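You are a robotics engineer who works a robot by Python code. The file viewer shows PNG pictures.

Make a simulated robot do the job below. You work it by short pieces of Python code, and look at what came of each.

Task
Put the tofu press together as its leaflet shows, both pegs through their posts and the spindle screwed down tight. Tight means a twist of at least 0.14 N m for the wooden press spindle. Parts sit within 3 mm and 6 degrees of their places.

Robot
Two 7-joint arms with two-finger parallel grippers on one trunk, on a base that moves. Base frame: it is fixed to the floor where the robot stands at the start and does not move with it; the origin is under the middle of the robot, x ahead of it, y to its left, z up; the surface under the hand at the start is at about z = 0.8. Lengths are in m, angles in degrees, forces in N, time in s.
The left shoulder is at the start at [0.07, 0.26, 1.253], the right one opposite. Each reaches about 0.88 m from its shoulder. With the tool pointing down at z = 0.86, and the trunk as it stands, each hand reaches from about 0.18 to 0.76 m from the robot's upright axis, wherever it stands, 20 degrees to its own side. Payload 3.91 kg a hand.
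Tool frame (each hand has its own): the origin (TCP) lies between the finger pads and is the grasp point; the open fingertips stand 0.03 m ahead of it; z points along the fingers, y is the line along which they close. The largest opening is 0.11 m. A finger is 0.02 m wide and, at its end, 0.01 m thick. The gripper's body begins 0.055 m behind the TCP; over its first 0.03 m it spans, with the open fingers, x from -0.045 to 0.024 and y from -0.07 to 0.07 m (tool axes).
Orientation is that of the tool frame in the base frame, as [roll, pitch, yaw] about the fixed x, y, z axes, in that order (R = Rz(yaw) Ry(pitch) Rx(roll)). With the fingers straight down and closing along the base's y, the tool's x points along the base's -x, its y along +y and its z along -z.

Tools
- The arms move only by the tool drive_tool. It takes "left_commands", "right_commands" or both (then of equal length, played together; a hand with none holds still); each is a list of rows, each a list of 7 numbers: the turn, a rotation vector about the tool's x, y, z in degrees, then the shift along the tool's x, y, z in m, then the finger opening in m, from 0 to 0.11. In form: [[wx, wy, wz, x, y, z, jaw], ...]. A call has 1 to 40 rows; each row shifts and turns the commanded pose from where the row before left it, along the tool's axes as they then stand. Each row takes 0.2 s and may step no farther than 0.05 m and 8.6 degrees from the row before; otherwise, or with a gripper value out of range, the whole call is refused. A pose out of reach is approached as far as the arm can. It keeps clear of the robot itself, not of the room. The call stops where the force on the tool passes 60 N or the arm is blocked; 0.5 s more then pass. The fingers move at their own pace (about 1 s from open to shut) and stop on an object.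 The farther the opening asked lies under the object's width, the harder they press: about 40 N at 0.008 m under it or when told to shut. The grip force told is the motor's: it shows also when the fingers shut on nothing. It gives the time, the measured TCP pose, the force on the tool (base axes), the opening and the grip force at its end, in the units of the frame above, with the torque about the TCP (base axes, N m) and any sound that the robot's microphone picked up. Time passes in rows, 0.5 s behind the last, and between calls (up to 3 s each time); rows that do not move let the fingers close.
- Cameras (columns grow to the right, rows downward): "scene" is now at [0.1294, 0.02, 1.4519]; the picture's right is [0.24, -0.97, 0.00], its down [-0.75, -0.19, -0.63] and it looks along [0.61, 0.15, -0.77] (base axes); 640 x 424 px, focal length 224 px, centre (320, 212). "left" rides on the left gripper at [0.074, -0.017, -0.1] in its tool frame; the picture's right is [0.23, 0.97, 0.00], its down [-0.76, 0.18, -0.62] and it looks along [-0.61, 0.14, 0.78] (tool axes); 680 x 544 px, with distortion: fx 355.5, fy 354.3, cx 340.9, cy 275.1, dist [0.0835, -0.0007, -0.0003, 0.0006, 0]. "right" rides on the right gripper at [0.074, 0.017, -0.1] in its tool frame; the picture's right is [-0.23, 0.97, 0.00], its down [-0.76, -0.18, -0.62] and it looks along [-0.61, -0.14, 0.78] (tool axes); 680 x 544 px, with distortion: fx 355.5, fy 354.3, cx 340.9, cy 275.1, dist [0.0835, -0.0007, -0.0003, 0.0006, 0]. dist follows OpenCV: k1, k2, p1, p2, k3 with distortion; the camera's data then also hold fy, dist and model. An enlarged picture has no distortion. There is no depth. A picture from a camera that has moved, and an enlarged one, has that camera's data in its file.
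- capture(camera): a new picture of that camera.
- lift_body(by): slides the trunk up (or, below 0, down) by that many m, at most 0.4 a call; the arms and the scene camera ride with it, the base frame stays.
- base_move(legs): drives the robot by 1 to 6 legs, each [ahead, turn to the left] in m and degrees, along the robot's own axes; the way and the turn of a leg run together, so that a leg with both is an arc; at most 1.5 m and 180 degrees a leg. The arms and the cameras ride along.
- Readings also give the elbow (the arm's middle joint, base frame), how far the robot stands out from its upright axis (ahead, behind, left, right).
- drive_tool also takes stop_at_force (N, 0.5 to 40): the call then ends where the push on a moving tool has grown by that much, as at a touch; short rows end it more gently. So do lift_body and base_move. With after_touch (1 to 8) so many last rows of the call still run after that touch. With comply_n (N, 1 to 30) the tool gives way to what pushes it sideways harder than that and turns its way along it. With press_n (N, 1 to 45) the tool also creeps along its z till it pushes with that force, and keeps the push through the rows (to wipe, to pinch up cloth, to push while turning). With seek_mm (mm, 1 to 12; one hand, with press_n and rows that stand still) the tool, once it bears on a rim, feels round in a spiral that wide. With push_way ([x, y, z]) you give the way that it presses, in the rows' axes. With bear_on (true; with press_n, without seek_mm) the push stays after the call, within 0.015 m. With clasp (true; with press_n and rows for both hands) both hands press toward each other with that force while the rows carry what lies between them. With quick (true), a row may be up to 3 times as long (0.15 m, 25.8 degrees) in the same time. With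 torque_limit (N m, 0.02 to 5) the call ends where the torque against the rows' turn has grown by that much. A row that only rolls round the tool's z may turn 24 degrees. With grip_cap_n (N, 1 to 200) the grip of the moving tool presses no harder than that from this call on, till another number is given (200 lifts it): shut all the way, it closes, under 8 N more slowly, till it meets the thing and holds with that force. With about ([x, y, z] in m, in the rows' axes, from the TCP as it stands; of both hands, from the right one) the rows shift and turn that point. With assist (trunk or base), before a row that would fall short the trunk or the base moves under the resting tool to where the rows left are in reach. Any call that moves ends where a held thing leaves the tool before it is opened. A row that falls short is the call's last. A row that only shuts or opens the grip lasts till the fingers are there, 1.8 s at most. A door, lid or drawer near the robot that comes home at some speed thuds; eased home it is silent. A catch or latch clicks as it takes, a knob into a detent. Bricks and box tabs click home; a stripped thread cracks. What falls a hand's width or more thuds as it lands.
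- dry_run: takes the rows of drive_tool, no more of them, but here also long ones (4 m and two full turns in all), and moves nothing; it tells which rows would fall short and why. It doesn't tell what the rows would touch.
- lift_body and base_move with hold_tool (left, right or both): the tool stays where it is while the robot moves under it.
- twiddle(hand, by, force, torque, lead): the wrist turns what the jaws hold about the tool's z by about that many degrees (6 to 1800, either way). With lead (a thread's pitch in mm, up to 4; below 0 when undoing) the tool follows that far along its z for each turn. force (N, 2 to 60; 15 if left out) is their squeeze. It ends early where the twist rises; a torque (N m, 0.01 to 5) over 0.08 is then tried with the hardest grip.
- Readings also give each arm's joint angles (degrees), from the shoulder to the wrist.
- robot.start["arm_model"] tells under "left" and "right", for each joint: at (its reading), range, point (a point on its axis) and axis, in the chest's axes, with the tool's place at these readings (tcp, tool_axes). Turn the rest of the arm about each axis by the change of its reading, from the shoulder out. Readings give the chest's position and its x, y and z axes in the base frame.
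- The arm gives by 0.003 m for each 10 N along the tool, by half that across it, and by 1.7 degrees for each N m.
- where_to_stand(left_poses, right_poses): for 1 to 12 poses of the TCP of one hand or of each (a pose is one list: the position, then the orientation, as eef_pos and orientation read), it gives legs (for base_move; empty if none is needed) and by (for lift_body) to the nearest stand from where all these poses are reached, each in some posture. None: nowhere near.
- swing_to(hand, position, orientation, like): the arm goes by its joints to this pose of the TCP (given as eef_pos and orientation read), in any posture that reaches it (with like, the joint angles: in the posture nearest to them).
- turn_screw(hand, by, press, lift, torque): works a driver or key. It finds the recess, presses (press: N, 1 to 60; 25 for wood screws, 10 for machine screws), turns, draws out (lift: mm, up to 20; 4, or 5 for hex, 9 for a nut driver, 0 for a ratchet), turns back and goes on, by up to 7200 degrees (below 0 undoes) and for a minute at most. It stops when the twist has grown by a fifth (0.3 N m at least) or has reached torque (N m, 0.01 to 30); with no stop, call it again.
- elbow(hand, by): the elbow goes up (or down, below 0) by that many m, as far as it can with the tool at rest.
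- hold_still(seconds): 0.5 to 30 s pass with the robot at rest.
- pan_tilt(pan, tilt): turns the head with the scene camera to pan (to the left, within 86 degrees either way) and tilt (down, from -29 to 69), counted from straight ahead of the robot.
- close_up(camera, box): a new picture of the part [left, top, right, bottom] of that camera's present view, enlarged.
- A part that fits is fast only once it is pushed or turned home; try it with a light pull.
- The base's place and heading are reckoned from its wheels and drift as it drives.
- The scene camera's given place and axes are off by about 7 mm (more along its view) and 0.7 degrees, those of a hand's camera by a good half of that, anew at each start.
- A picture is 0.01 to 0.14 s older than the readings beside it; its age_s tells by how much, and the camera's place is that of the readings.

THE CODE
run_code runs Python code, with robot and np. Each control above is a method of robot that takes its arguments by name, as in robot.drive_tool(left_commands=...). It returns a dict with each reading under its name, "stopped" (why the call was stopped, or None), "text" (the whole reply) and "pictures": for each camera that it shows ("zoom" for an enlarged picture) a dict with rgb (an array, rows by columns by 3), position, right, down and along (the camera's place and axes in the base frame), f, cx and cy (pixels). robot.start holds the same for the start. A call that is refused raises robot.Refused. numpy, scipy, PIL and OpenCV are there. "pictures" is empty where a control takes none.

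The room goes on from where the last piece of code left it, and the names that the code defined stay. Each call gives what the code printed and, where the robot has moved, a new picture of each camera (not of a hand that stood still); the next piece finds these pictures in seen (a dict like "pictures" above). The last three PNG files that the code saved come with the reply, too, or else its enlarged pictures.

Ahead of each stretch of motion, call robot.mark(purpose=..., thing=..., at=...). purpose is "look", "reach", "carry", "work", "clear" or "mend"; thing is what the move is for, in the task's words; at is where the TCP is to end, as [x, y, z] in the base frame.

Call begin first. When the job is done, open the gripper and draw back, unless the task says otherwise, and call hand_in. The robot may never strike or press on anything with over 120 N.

Request:
begin()

```text
The code runs in /workdir/runs/start0.
time: 0.0
left_eef_pos: [0.4634, 0.4315, 1.1387]
left_orientation: [180.0, 0.0, -180.0]
left_ft_force: [0.8, -0.2, -0.3]
left_wrist_torque: [0.0, 0.0, 0.03]
left_opening: 0.1098
left_finger_force: 0.0
left_joint angles: [-31.4, 136.3, 25.0, 110.4, -60.7, 30.0, 141.3]
left_elbow: [0.2423, 0.5129, 1.4783]
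right_eef_pos: [0.511, -0.0959, 1.2454]
right_orientation: [-179.9, 0.0, -180.0]
right_ft_force: [0.7, 0.5, -0.1]
right_wrist_torque: [-0.02, 0.02, 0.0]
right_opening: 0.1098
right_finger_force: 0.1
right_joint angles: [130.9, 9.8, -106.3, 88.2, -83.6, 40.4, 164.7]
right_elbow: [0.3614, -0.2955, 1.4924]
trunk travel left (down, up): [-0.763, 0.177]
robot x, y, heading: [-0.0003, 0.002, -0.1]
stands out: [0.56, 0.284, 0.596, 0.364]
chest position: [0.0014, -0.0001, 1.2528]
chest axes: [[1.0, 0.0, -0.0002], [0.0, 1.0, -0.0002], [0.0002, 0.0002, 1.0]]
head pan, tilt: [14.0, 50.7]
at 0 s; pictures: scene, right, left
```

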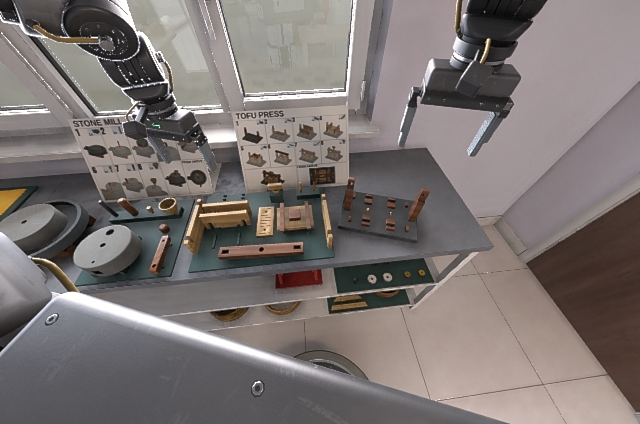

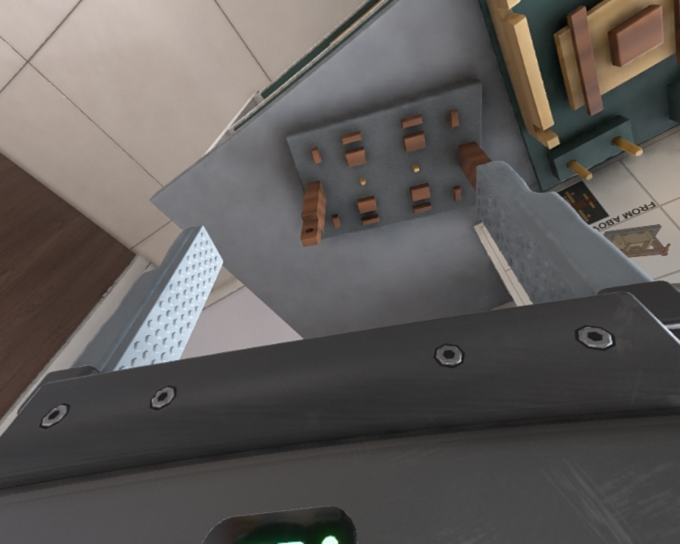

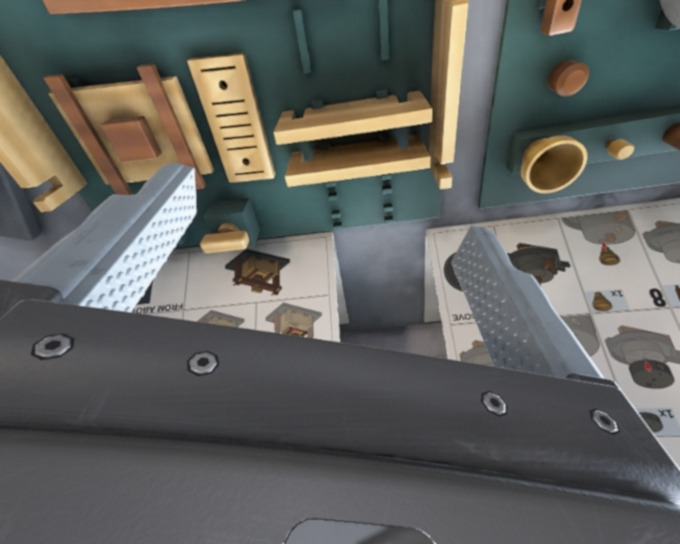

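```python
r=robot.close_up(camera="scene",box=[228,100,358,200])
print(r['text'])
print({k:(v if k!='rgb' else v.shape) for k,v in r['pictures']['zoom'].items()})
r=robot.close_up(camera="scene",box=[180,175,345,285])
r=robot.close_up(camera="scene",box=[330,165,445,250])
print(robot.start.keys())
```

```text
4.24 times; it has an f, cx and cy of its own
{'position': array([0.1294, 0.02  , 1.4519]), 'right': array([ 2.424e-01, -9.702e-01,  1.000e-04]), 'down': array([-0.7505, -0.1876, -0.6337]), 'along': array([ 0.6148,  0.1535, -0.7736]), 'f': 949.4, 'cx': 434.5, 'cy': 474.9, 'age_s': 0.023, 'rgb': (424, 640, 3)}
dict_keys(['stopped', 'text', 'time', 'left_eef_pos', 'left_orientation', 'left_ft_force', 'left_wrist_torque', 'left_opening', 'left_finger_force', 'left_joint angles', 'left_elbow', 'right_eef_pos', 'right_orientation', 'right_ft_force', 'right_wrist_torque', 'right_opening', 'right_finger_force', 'right_joint angles', 'right_elbow', 'trunk travel left (down, up)', 'robot x, y, heading', 'stands out', 'chest position', 'chest axes', 'head pan, tilt', 'pictures', 'arm_model'])
at 0 s; pictures: 002_zoom.png, 003_zoom.png, 004_zoom.png
```

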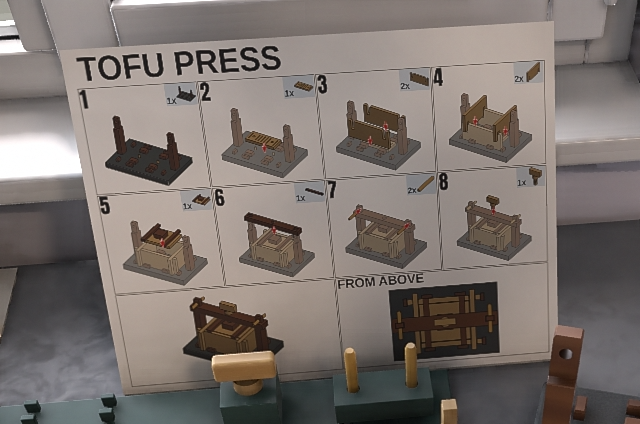

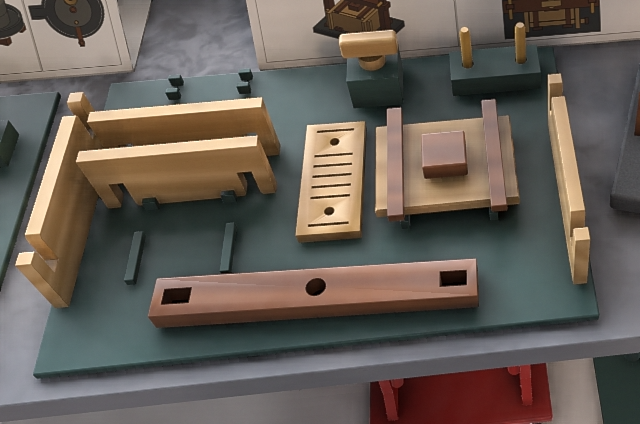

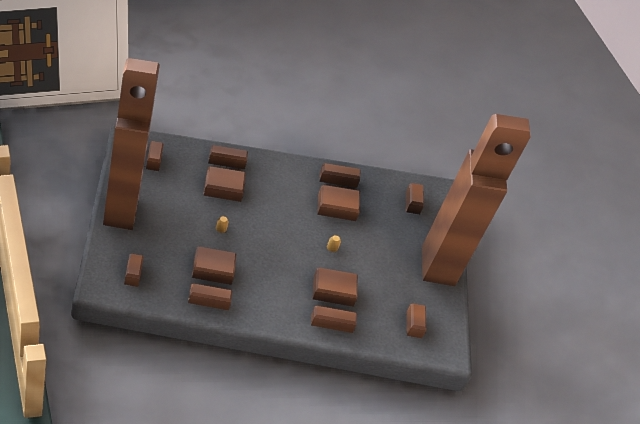

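```python
from PIL import Image
import cv2
def zoom(cam,box,name=None):
    r=robot.close_up(camera=cam,box=box)
    p=r['pictures']['zoom']
    if name: Image.fromarray(p['rgb']).save(name)
    return p
a=zoom('scene',[238,115,298,147])
b=zoom('scene',[288,110,348,145])
c=zoom('scene',[241,140,301,172])
d=zoom('scene',[290,138,350,170])
e=zoom('scene',[245,163,305,195])
f=zoom('scene',[295,160,350,192])
im=np.vstack([np.hstack([a['rgb'],b['rgb']]),np.hstack([c['rgb'],d['rgb']]),np.hstack([e['rgb'],f['rgb']])])
Image.fromarray(im).save('leaf.png')
print(a['f'])
```

```text
2388.4
at 0 s; pictures: leaf.png
```

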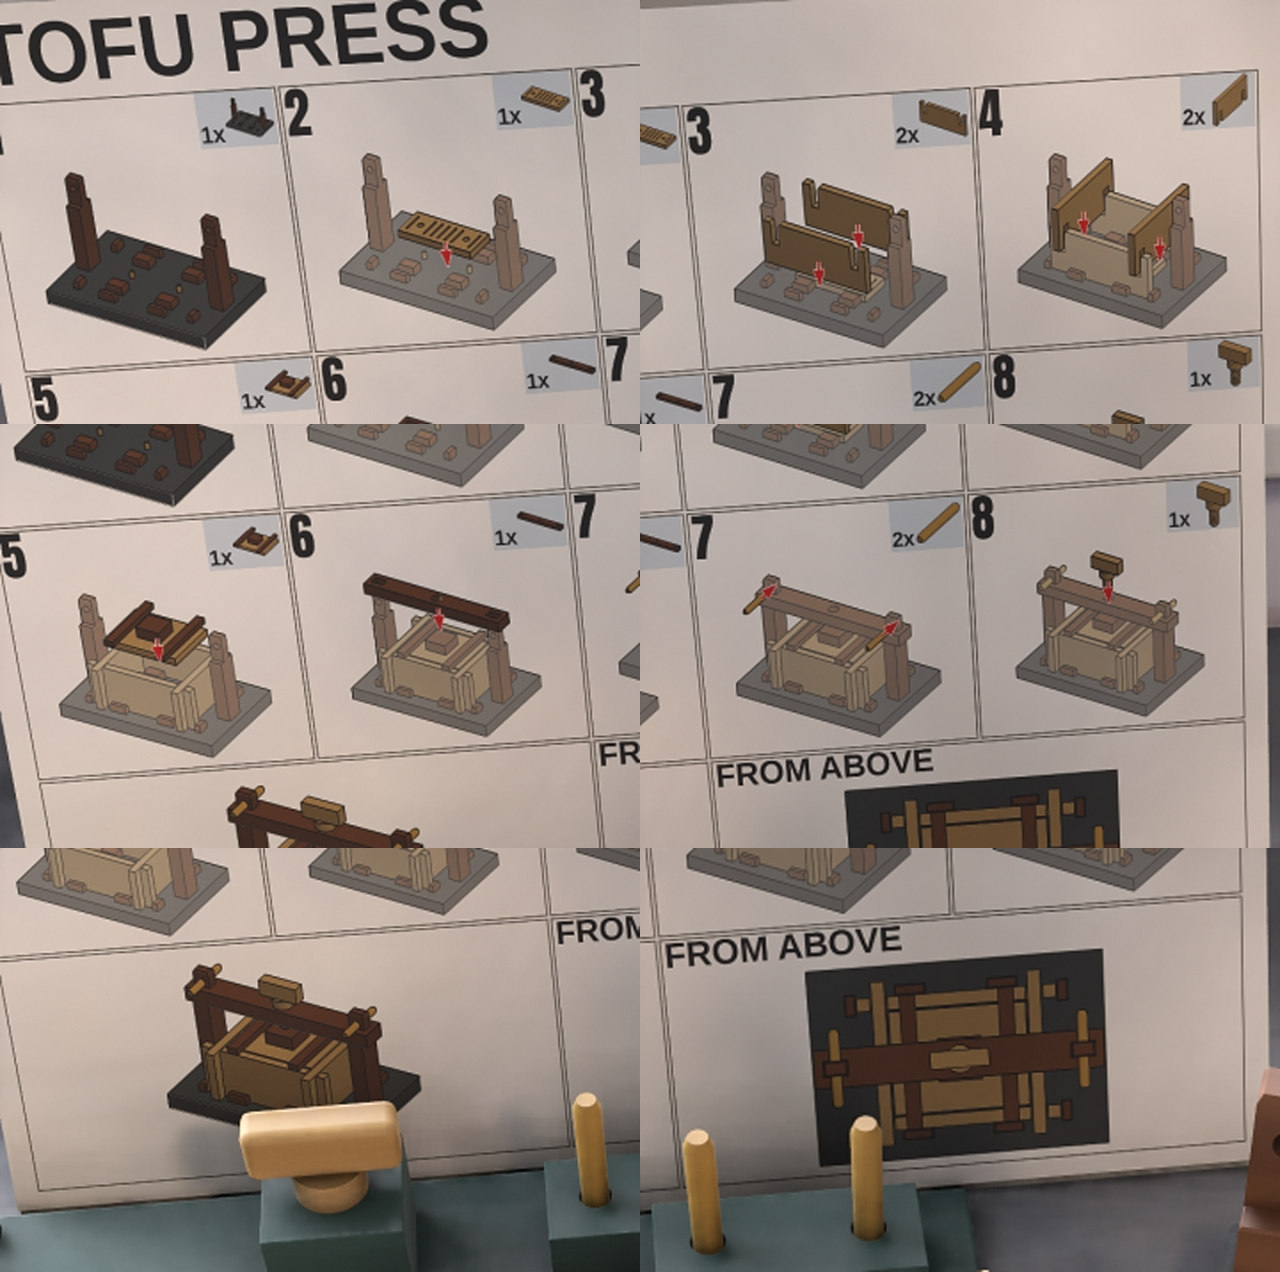

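```python
def up(im,s=2): return cv2.resize(im,None,fx=s,fy=s,interpolation=cv2.INTER_CUBIC)
s1=zoom('scene',[175,187,281,257]); Image.fromarray(up(s1['rgb'])).save('a.png')
s2=zoom('scene',[245,178,351,248]); Image.fromarray(up(s2['rgb'])).save('b.png')
l1=zoom('left',[250,0,490,240]); Image.fromarray(up(l1['rgb'])).save('c.png')
```

```text
at 0 s; pictures: a.png, b.png, c.png
```

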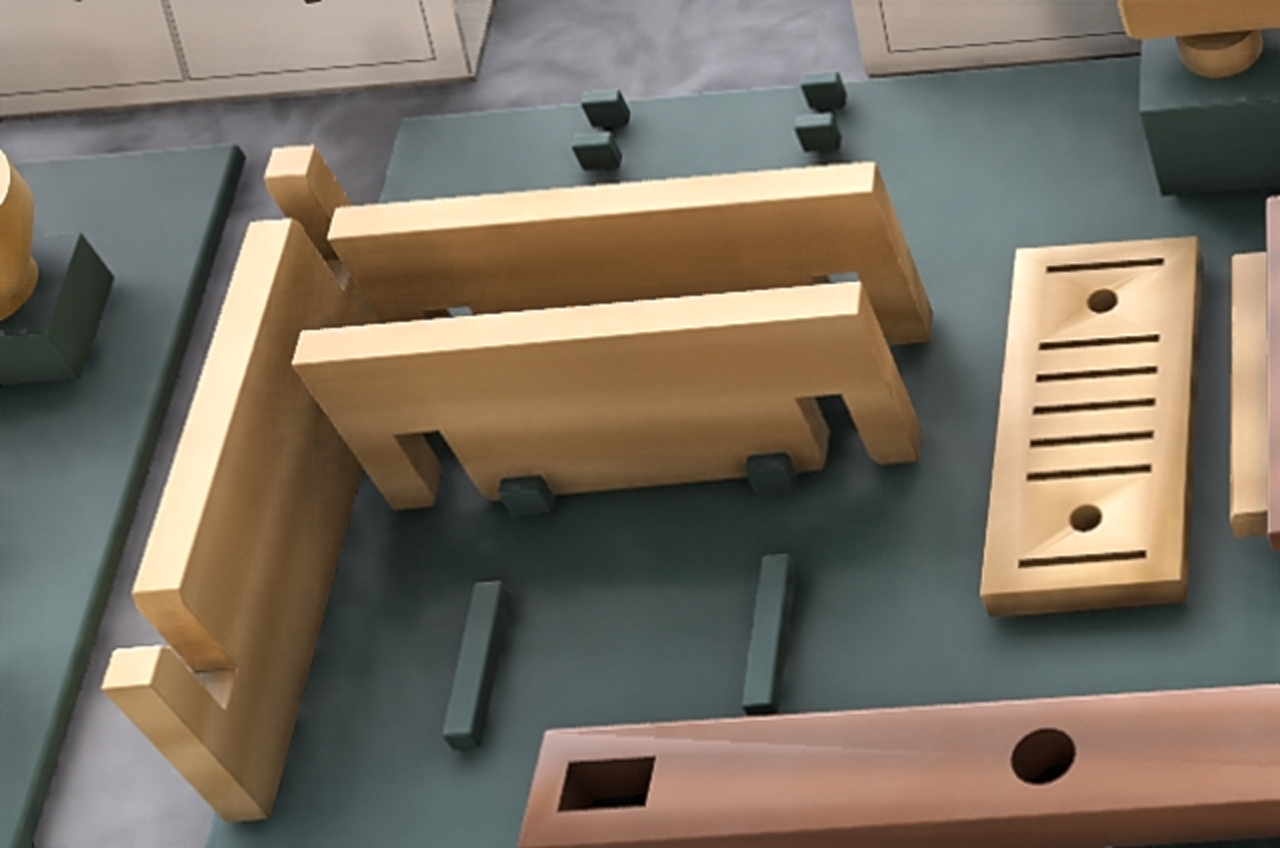

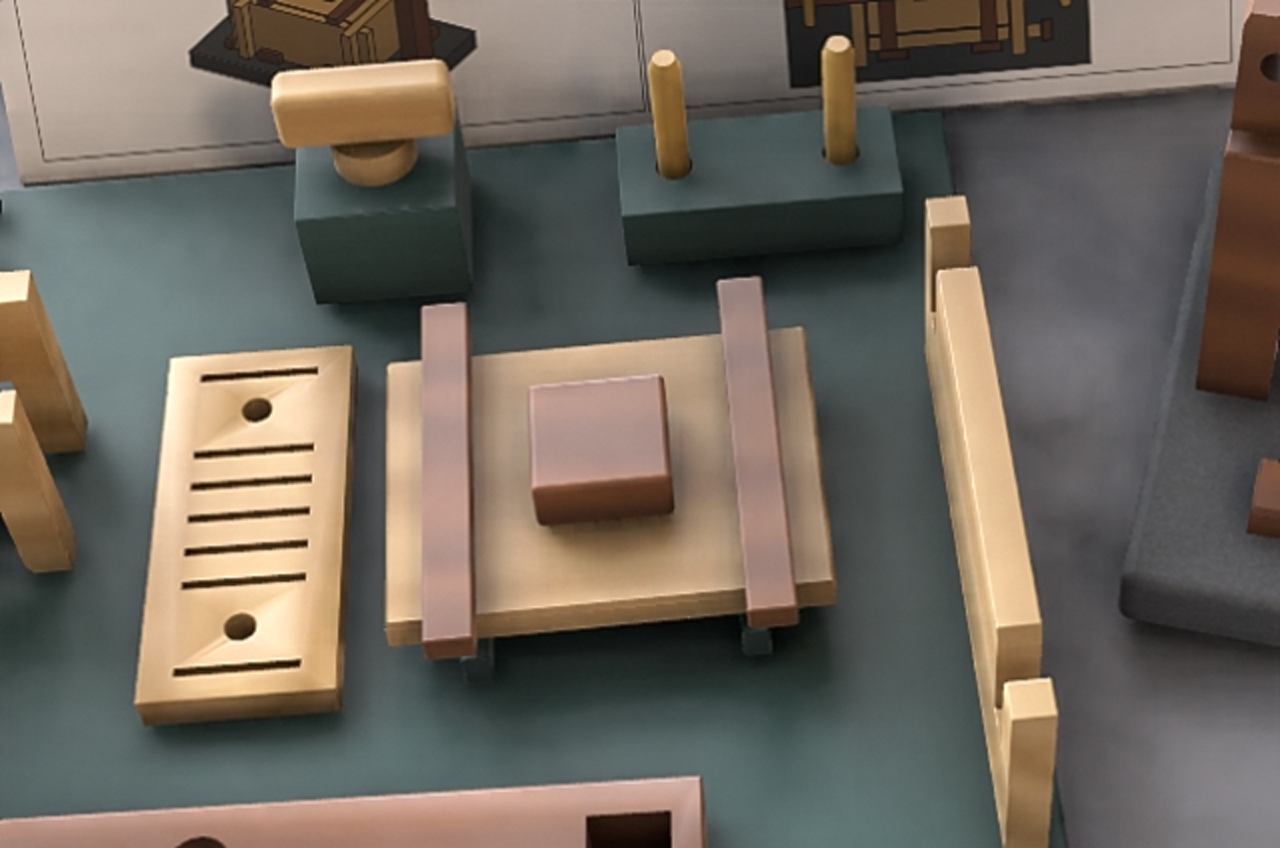

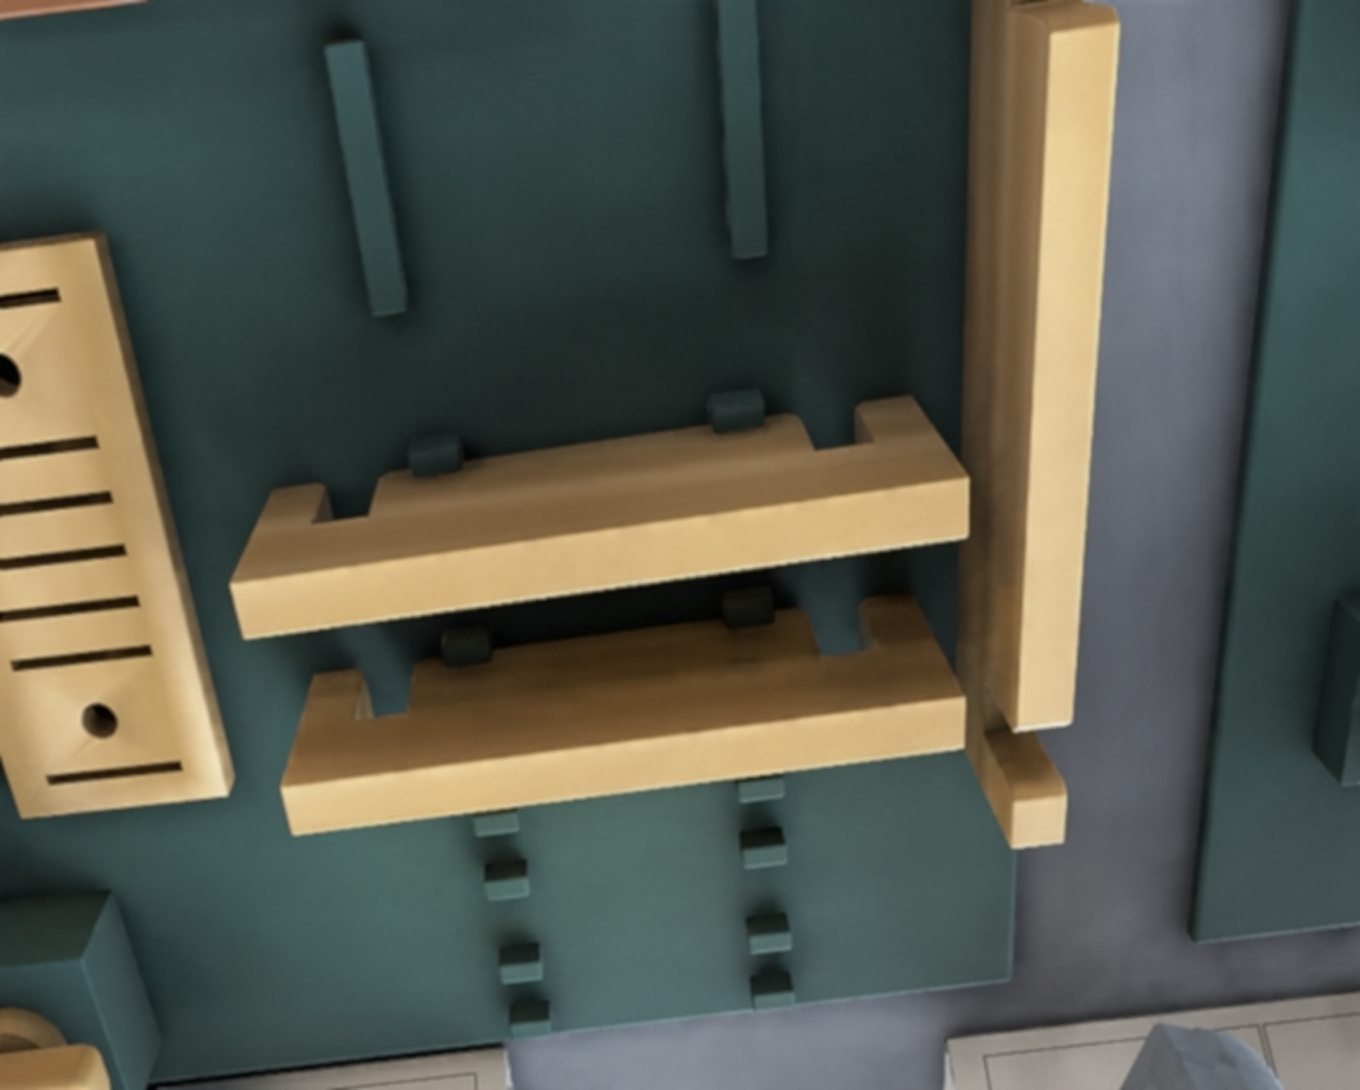

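```python
s3=zoom('scene',[333,172,439,246]); Image.fromarray(up(s3['rgb'])).save('a.png')
r1=zoom('right',[275,70,505,254]); Image.fromarray(up(r1['rgb'])).save('b.png')
r2=zoom('right',[470,0,680,200]); Image.fromarray(up(r2['rgb'])).save('c.png')
for p in (s1,s2,s3,l1,r1,r2): print({k:(v if k!='rgb' else v.shape) for k,v in p.items()})
print({k:(v if k!='rgb' else v.shape) for k,v in robot.start['pictures']['right'].items()})
print(robot.start['arm_model'])
```

```text
{'position': array([0.1294, 0.02  , 1.4519]), 'right': array([ 2.424e-01, -9.702e-01,  1.000e-04]), 'down': array([-0.7505, -0.1876, -0.6337]), 'along': array([ 0.6148,  0.1535, -0.7736]), 'f': 1351.9, 'cx': 875.5, 'cy': 151.6, 'age_s': 0.023, 'rgb': (424, 640, 3)}
{'position': array([0.1294, 0.02  , 1.4519]), 'right': array([ 2.424e-01, -9.702e-01,  1.000e-04]), 'down': array([-0.7505, -0.1876, -0.6337]), 'along': array([ 0.6148,  0.1535, -0.7736]), 'f': 1351.9, 'cx': 452.8, 'cy': 206.0, 'age_s': 0.023, 'rgb': (424, 640, 3)}
{'position': array([0.1294, 0.02  , 1.4519]), 'right': array([ 2.424e-01, -9.702e-01,  1.000e-04]), 'down': array([-0.7505, -0.1876, -0.6337]), 'along': array([ 0.6148,  0.1535, -0.7736]), 'f': 1283.0, 'cx': -58.2, 'cy': 229.2, 'age_s': 0.023, 'rgb': (424, 640, 3)}
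{'position': array([0.3906, 0.4144, 1.2405]), 'right': array([-2.269e-01,  9.739e-01, -9.000e-04]), 'down': array([0.7624, 0.1782, 0.622 ]), 'along': array([ 0.606 ,  0.1406, -0.783 ]), 'f': 846.6, 'cx': 272.7, 'cy': 627.8, 'age_s': 0.04, 'rgb': (545, 680, 3)}
{'position': array([ 0.4374, -0.0787,  1.3457]), 'right': array([2.266e-01, 9.740e-01, 4.000e-04]), 'down': array([ 0.7612, -0.1774,  0.6238]), 'along': array([ 0.6076, -0.1411, -0.7816]), 'f': 1065.5, 'cx': 196.9, 'cy': 603.4, 'age_s': 0.018, 'rgb': (545, 680, 3)}
{'position': array([ 0.4374, -0.0787,  1.3457]), 'right': array([2.266e-01, 9.740e-01, 4.000e-04]), 'down': array([ 0.7612, -0.1774,  0.6238]), 'along': array([ 0.6076, -0.1411, -0.7816]), 'f': 1014.4, 'cx': -263.4, 'cy': 745.8, 'age_s': 0.018, 'rgb': (545, 680, 3)}
{'position': array([ 0.4374, -0.0787,  1.3457]), 'right': array([2.266e-01, 9.740e-01, 4.000e-04]), 'down': array([ 0.7612, -0.1774,  0.6238]), 'along': array([ 0.6076, -0.1411, -0.7816]), 'f': 355.5, 'cx': 340.9, 'cy': 275.1, 'fy': 354.3, 'dist': array([ 0.0835, -0.0007, -0.0003,  0.0006,  0.    ]), 'model': 'radial', 'age_s': 0.018, 'rgb': (544, 680, 3)}
{'left': {'at': [-31.44, 136.26, 25.04, 110.37, -60.72, 30.04, 141.28], 'range': [[-66.0, 170.0], [-23.0, 147.0], [-147.0, 147.0], [2.0, 144.0], [-84.0, 84.0], [-115.0, 115.0], [-172.0, 172.0]], 'point': [[0.0698, 0.1876, 0.0001], [0.0698, 0.26, 0.0001], [0.1126, 0.3384, 0.0701], [0.2411, 0.512, 0.2265], [0.433, 0.4065, 0.1438], [0.4632, 0.4307, 0.0767], [0.4632, 0.4307, 0.0217]], 'axis': [[0.0, -1.0, -0.0002], [0.8533, 0.0001, -0.5214], [-0.3767, -0.6913, -0.6166], [0.0346, 0.6547, -0.7551], [-0.6754, -0.5416, -0.5005], [-0.6256, 0.7801, 0.0], [0.0001, 0.0001, 1.0]], 'slides': [False, False, False, False, False, False, False], 'tcp': [0.4632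, 0.4307, -0.1133], 'tool_axes': [[-1.0, -0.0001, 0.0001], [-0.0001, 1.0, -0.0001], [-0.0001, -0.0001, -1.0]]}, 'right': {'at': [130.88, 9.8, -106.27, 88.16, -83.65, 40.39, 164.74], 'range': [[-66.0, 170.0], [-23.0, 147.0], [-147.0, 147.0], [2.0, 144.0], [-84.0, 84.0], [-115.0, 115.0], [-172.0, 172.0]], 'point': [[0.0698, -0.188, 0.0001], [0.0698, -0.2603, 0.0], [0.1544, -0.2797, 0.0733], [0.3612, -0.2955, 0.2408], [0.4607, -0.0835, 0.2414], [0.5092, -0.0967, 0.1824], [0.5092, -0.0967, 0.1274]], 'axis': [[0.0, -1.0, -0.0002], [0.6545, 0.0001, -0.756], [0.745, -0.1703, 0.645], [-0.5923, 0.276, 0.757], [0.7348, -0.2006, 0.648], [0.2632, 0.9648, 0.0003], [0.0001, 0.0002, -1.0]], 'slides': [False, False, False, False, False, False, False], 'tcp': [0.5092, -0.0967, -0.0076], 'tool_axes': [[-1.0, -0.0001, -0.0001], [-0.0001, 1.0, 0.0002], [0.0001, 0.0002, -1.0]]}}
at 0 s; pictures: a.png, b.png, c.png
```

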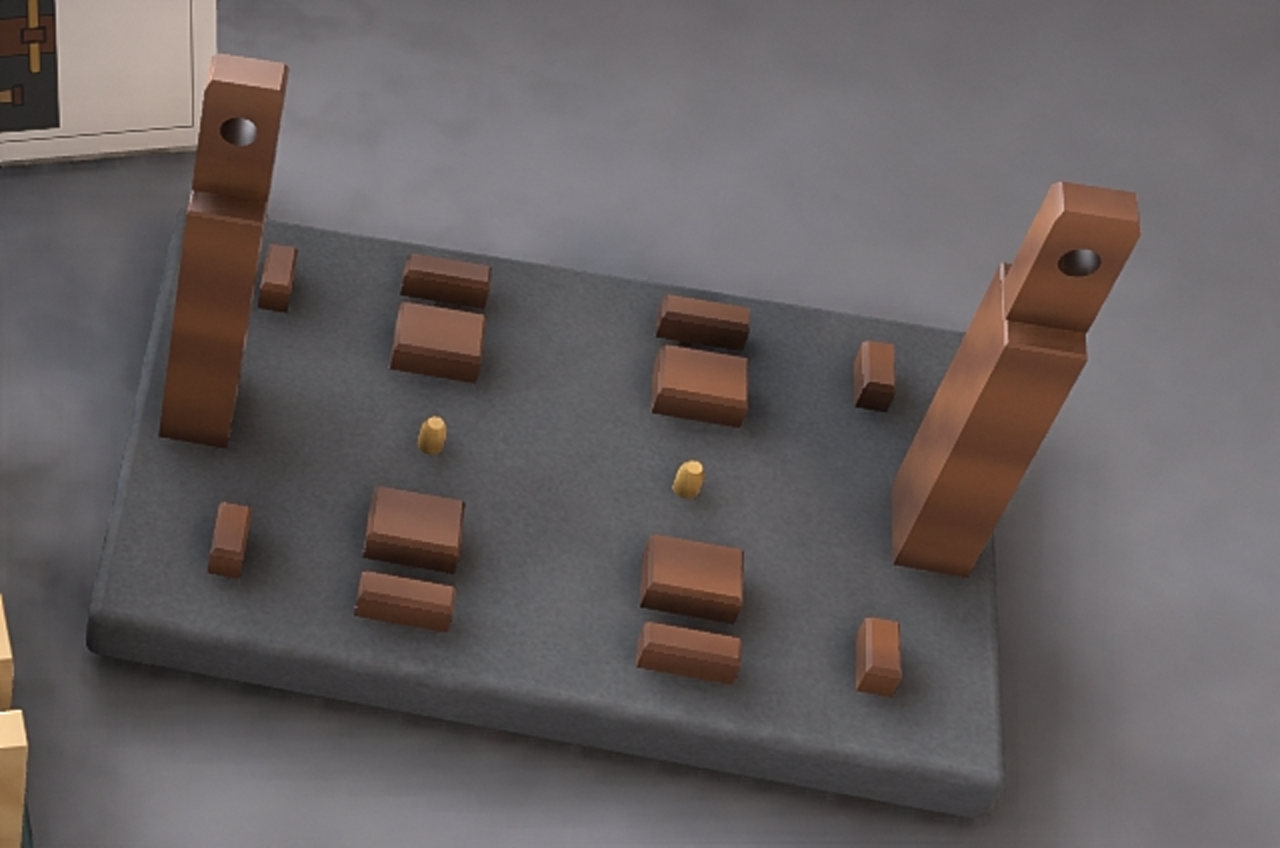

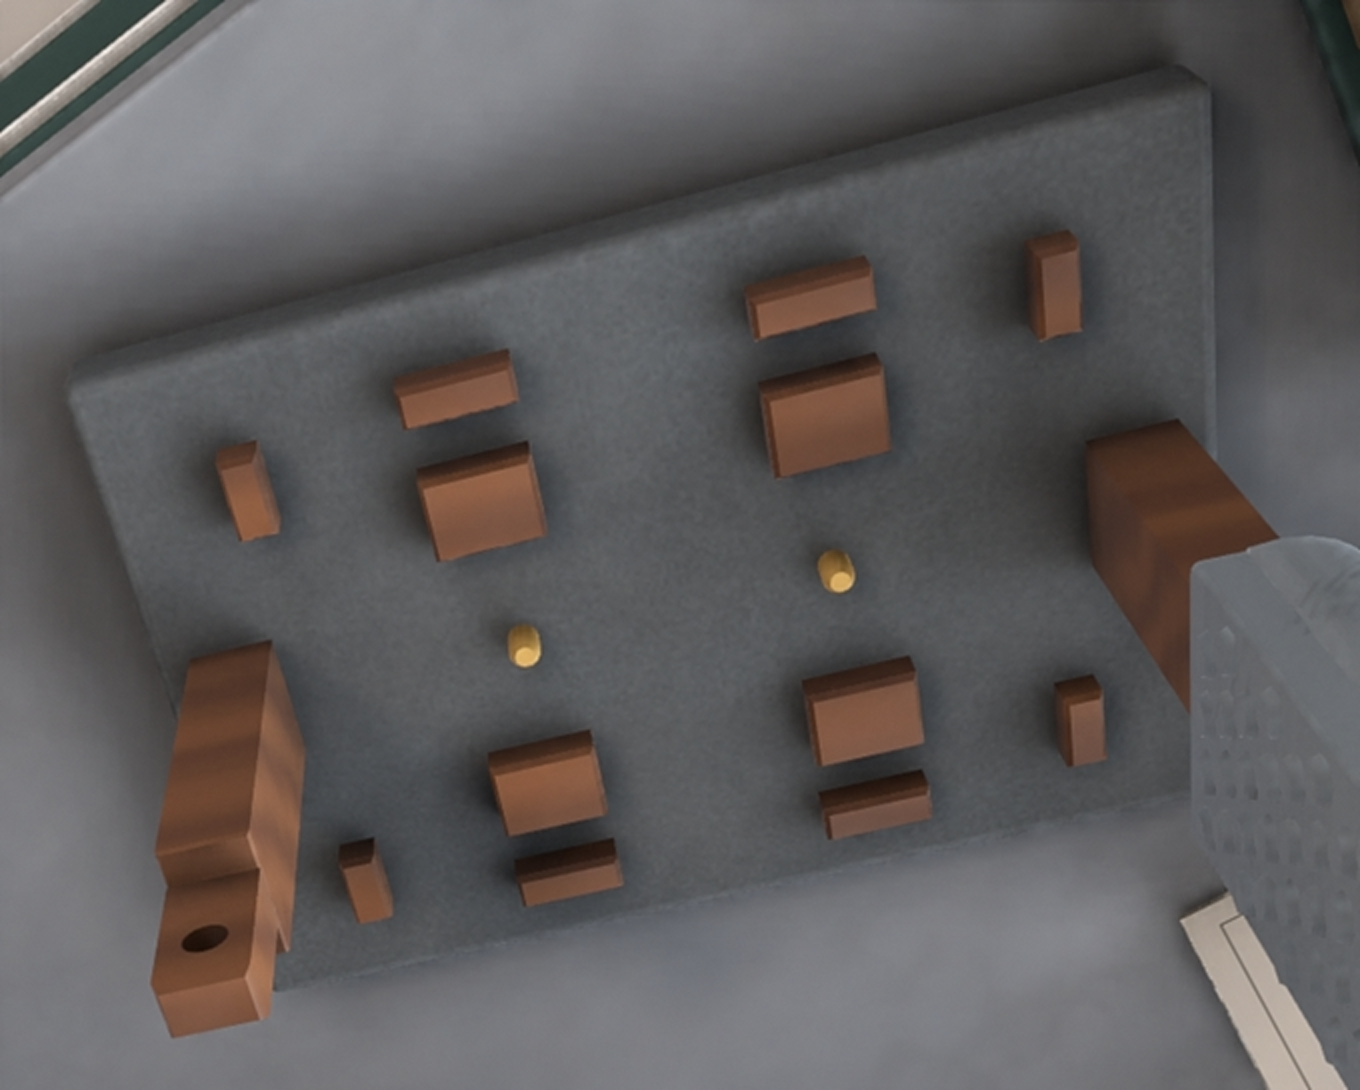

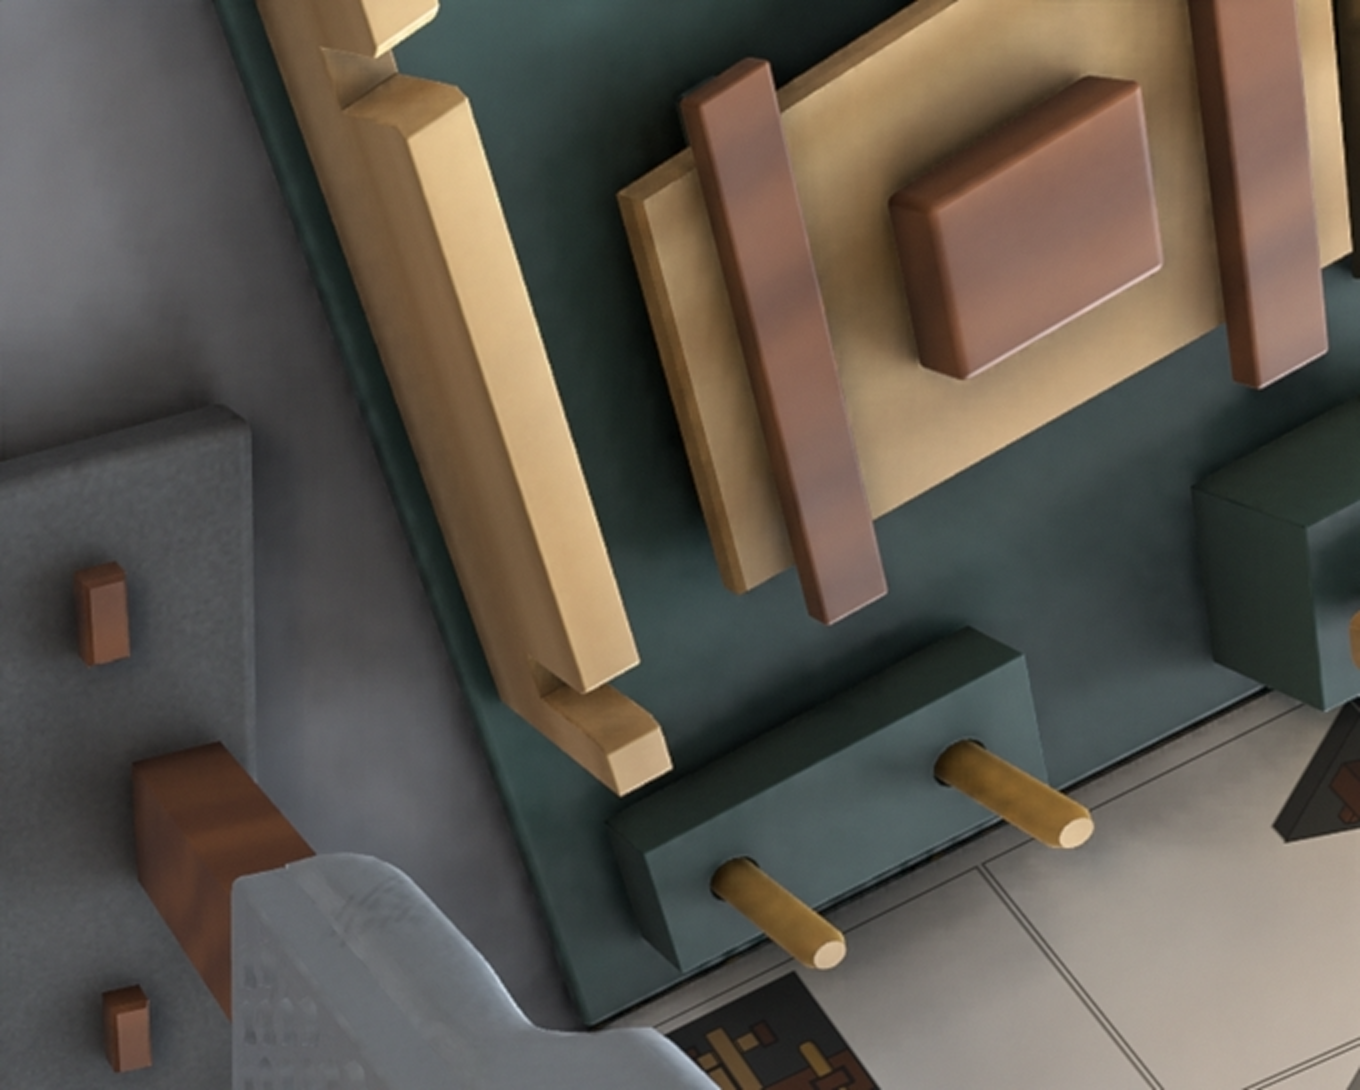

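```python
from scipy.spatial.transform import Rotation as Rot
from scipy.optimize import least_squares
np.set_printoptions(precision=4,suppress=True,linewidth=150)
def camR(p):
    R=np.array([p['right'],p['down'],p['along']]).T
    U,_,Vt=np.linalg.svd(R); return U@Vt
def ray(p,u,v,s=2):
    u=u/s;v=v/s
    if 'dist' in p:
        K=np.array([[p['f'],0,p['cx']],[0,p['fy'],p['cy']],[0,0,1]])
        x,y=cv2.undistortPoints(np.array([[[u,v]]],float),K,np.array(p['dist']))[0,0]
    else: x,y=(u-p['cx'])/p['f'],(v-p['cy'])/p['f']
    d=camR(p)@np.array([x,y,1]); return np.array(p['position']),d/np.linalg.norm(d)
def onz(p,u,v,z,s=2):
    o,d=ray(p,u,v,s); return o+d*(z-o[2])/d[2]
def tri(*rs):
    A=np.zeros((3,3));b=np.zeros(3)
    for o,d in rs:
        M=np.eye(3)-np.outer(d,d);A+=M;b+=M@o
    X=np.linalg.solve(A,b)
    return X,[round(float(np.linalg.norm(np.cross(X-o,d)))*1000,1) for o,d in rs]
def proj(p,X,s=2):
    X=np.atleast_2d(X); c=(X-p['position'])@camR(p)
    x=c[:,0]/c[:,2];y=c[:,1]/c[:,2]
    if 'dist' in p:
        k1,k2,p1,p2,k3=p['dist'];r2=x*x+y*y;m=1+k1*r2+k2*r2**2
        x,y=x*m+2*p1*x*y+p2*(r2+2*x*x),y*m+p1*(r2+2*y*y)+2*p2*x*y
    return np.c_[x*p['f']+p['cx'],y*p.get('fy',p['f'])+p['cy']]*s
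print('pinL',tri(ray(s3,436,422),ray(r1,841,581)))
print('pinR',tri(ray(s3,694,467),ray(r1,525,656)))
print('hole R front',tri(ray(s3,1079,262),ray(r1,205,938)))
print('post R bot fl',tri(ray(s3,895,565),ray(r1,272,641)))
print('post R bot fr',tri(ray(s3,968,576),ray(r1,190,660)))
print('post L bot fl',tri(ray(s3,160,436),ray(r1,1179,421)))
print('post L bot fr',tri(ray(s3,229,446),ray(r1,1087,442)))
print('peg L top',tri(ray(s2,665,58),ray(r2,1076,832)))
print('peg R top',tri(ray(s2,838,44),ray(r2,828,954)))
print('wall R far top corner',tri(ray(s2,965,196),ray(r2,622,796)))
print('wall R far top corner2',tri(ray(s2,926,199),ray(r2,672,768)))
print('knob far right',tri(ray(s2,663,376),ray(r2,968,377)))
print('knob far left',tri(ray(s2,529,386),ray(r2,1162,267)))
print('mat corner',tri(ray(s2,942,112),ray(r2,590,1025)))
print('--- left')
print('endwall near top, right near corner',tri(ray(s1,858,314),ray(l1,231,584)))
print('endwall near top, right far corner',tri(ray(s1,861,282),ray(l1,243,639)))
print('endwall near top, left near corner',tri(ray(s1,293,364),ray(l1,968,476)))
print('endwall near top, left far corner',tri(ray(s1,301,331),ray(l1,968,537)))
print('endwall far top, right near corner',tri(ray(s1,873,191),ray(l1,282,787)))
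print('endwall far top, right far corner',tri(ray(s1,875,162),ray(l1,293,835)))
print('endwall far top, left near corner',tri(ray(s1,328,238),ray(l1,965,695)))
print('endwall far top, left far corner',tri(ray(s1,336,208),ray(l1,964,747)))
print('floor hole far',tri(ray(s1,1102,300),ray(l1,99,720)))
print('mat corner',tri(ray(s1,402,118),ray(l1,1010,980)))
```

```text
pinL (array([ 0.6551, -0.0207,  0.8589]), [0.2, 0.2])
pinR (array([ 0.6571, -0.0973,  0.8579]), [0.3, 0.3])
hole R front (array([ 0.6526, -0.1689,  0.9688]), [0.4, 0.4])
post R bot fl (array([ 0.6443, -0.1585,  0.8457]), [0.9, 0.9])
post R bot fr (array([ 0.6441, -0.1792,  0.8472]), [0.6, 0.6])
post L bot fl (array([0.6392, 0.0603, 0.8476]), [0.5, 0.5])
post L bot fr (array([0.6385, 0.039 , 0.8498]), [0.4, 0.4])
peg L top (array([0.6807, 0.2309, 0.9014]), [0.1, 0.1])
peg R top (array([0.6995, 0.183 , 0.9006]), [0.1, 0.1])
wall R far top corner (array([0.6509, 0.1331, 0.8978]), [0.3, 0.3])
wall R far top corner2 (array([0.6472, 0.1434, 0.8975]), [0.1, 0.1])
knob far right (array([0.5874, 0.2049, 0.8716]), [0.7, 0.7])
knob far left (array([0.5758, 0.2405, 0.8697]), [0.2, 0.2])
mat corner (array([0.7449, 0.1617, 0.835 ]), [0.3, 0.3])
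--- left
endwall near top, right near corner (array([0.5184, 0.3726, 0.8755]), [5.5, 5.5])
endwall near top, right far corner (array([0.5291, 0.3766, 0.8757]), [5.3, 5.3])
endwall near top, left near corner (array([0.4629, 0.512 , 0.8802]), [6.8, 6.8])
endwall near top, left far corner (array([0.4739, 0.5168, 0.8795]), [6.7, 6.7])
endwall far top, right near corner (array([0.5615, 0.389 , 0.874 ]), [5.7, 5.7])
endwall far top, right far corner (array([0.5723, 0.3932, 0.8739]), [5.4, 5.4])
endwall far top, left near corner (array([0.5053, 0.5289, 0.8785]), [7.0, 7.0])
endwall far top, left far corner (array([0.5165, 0.5336, 0.8775]), [6.8, 6.8])
floor hole far (array([0.5794, 0.3376, 0.8188]), [5.9, 5.9])
mat corner (array([0.6033, 0.5968, 0.8071]), [7.6, 7.6])
at 0 s; pictures: none, as the robot has not moved
```

```python
l2=zoom('left',[30,30,290,260]); Image.fromarray(up(l2['rgb'])).save('a.png')
lfa=zoom('left',[60,150,260,320]); Image.fromarray(up(lfa['rgb'])).save('b.png')
lfb=zoom('left',[420,215,620,385]); Image.fromarray(up(lfb['rgb'])).save('c.png')
S0=robot.start['pictures']['scene']
for n,(u,v) in dict(tfr=(493,248),tfl=(100,288),tbr=(426,148),matfl=(188,271),matfr=(335,256)).items(): print(n,onz(S0,u,v,0.81,1))
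```

```text
tfr [ 0.6291 -0.4392  0.81  ]
tfl [0.2085 0.6972 0.81  ]
tbr [ 1.1524 -0.2532  0.81  ]
matfl [0.3165 0.4813 0.81  ]
matfr [0.475  0.0569 0.81  ]
at 0 s; pictures: a.png, b.png, c.png
```

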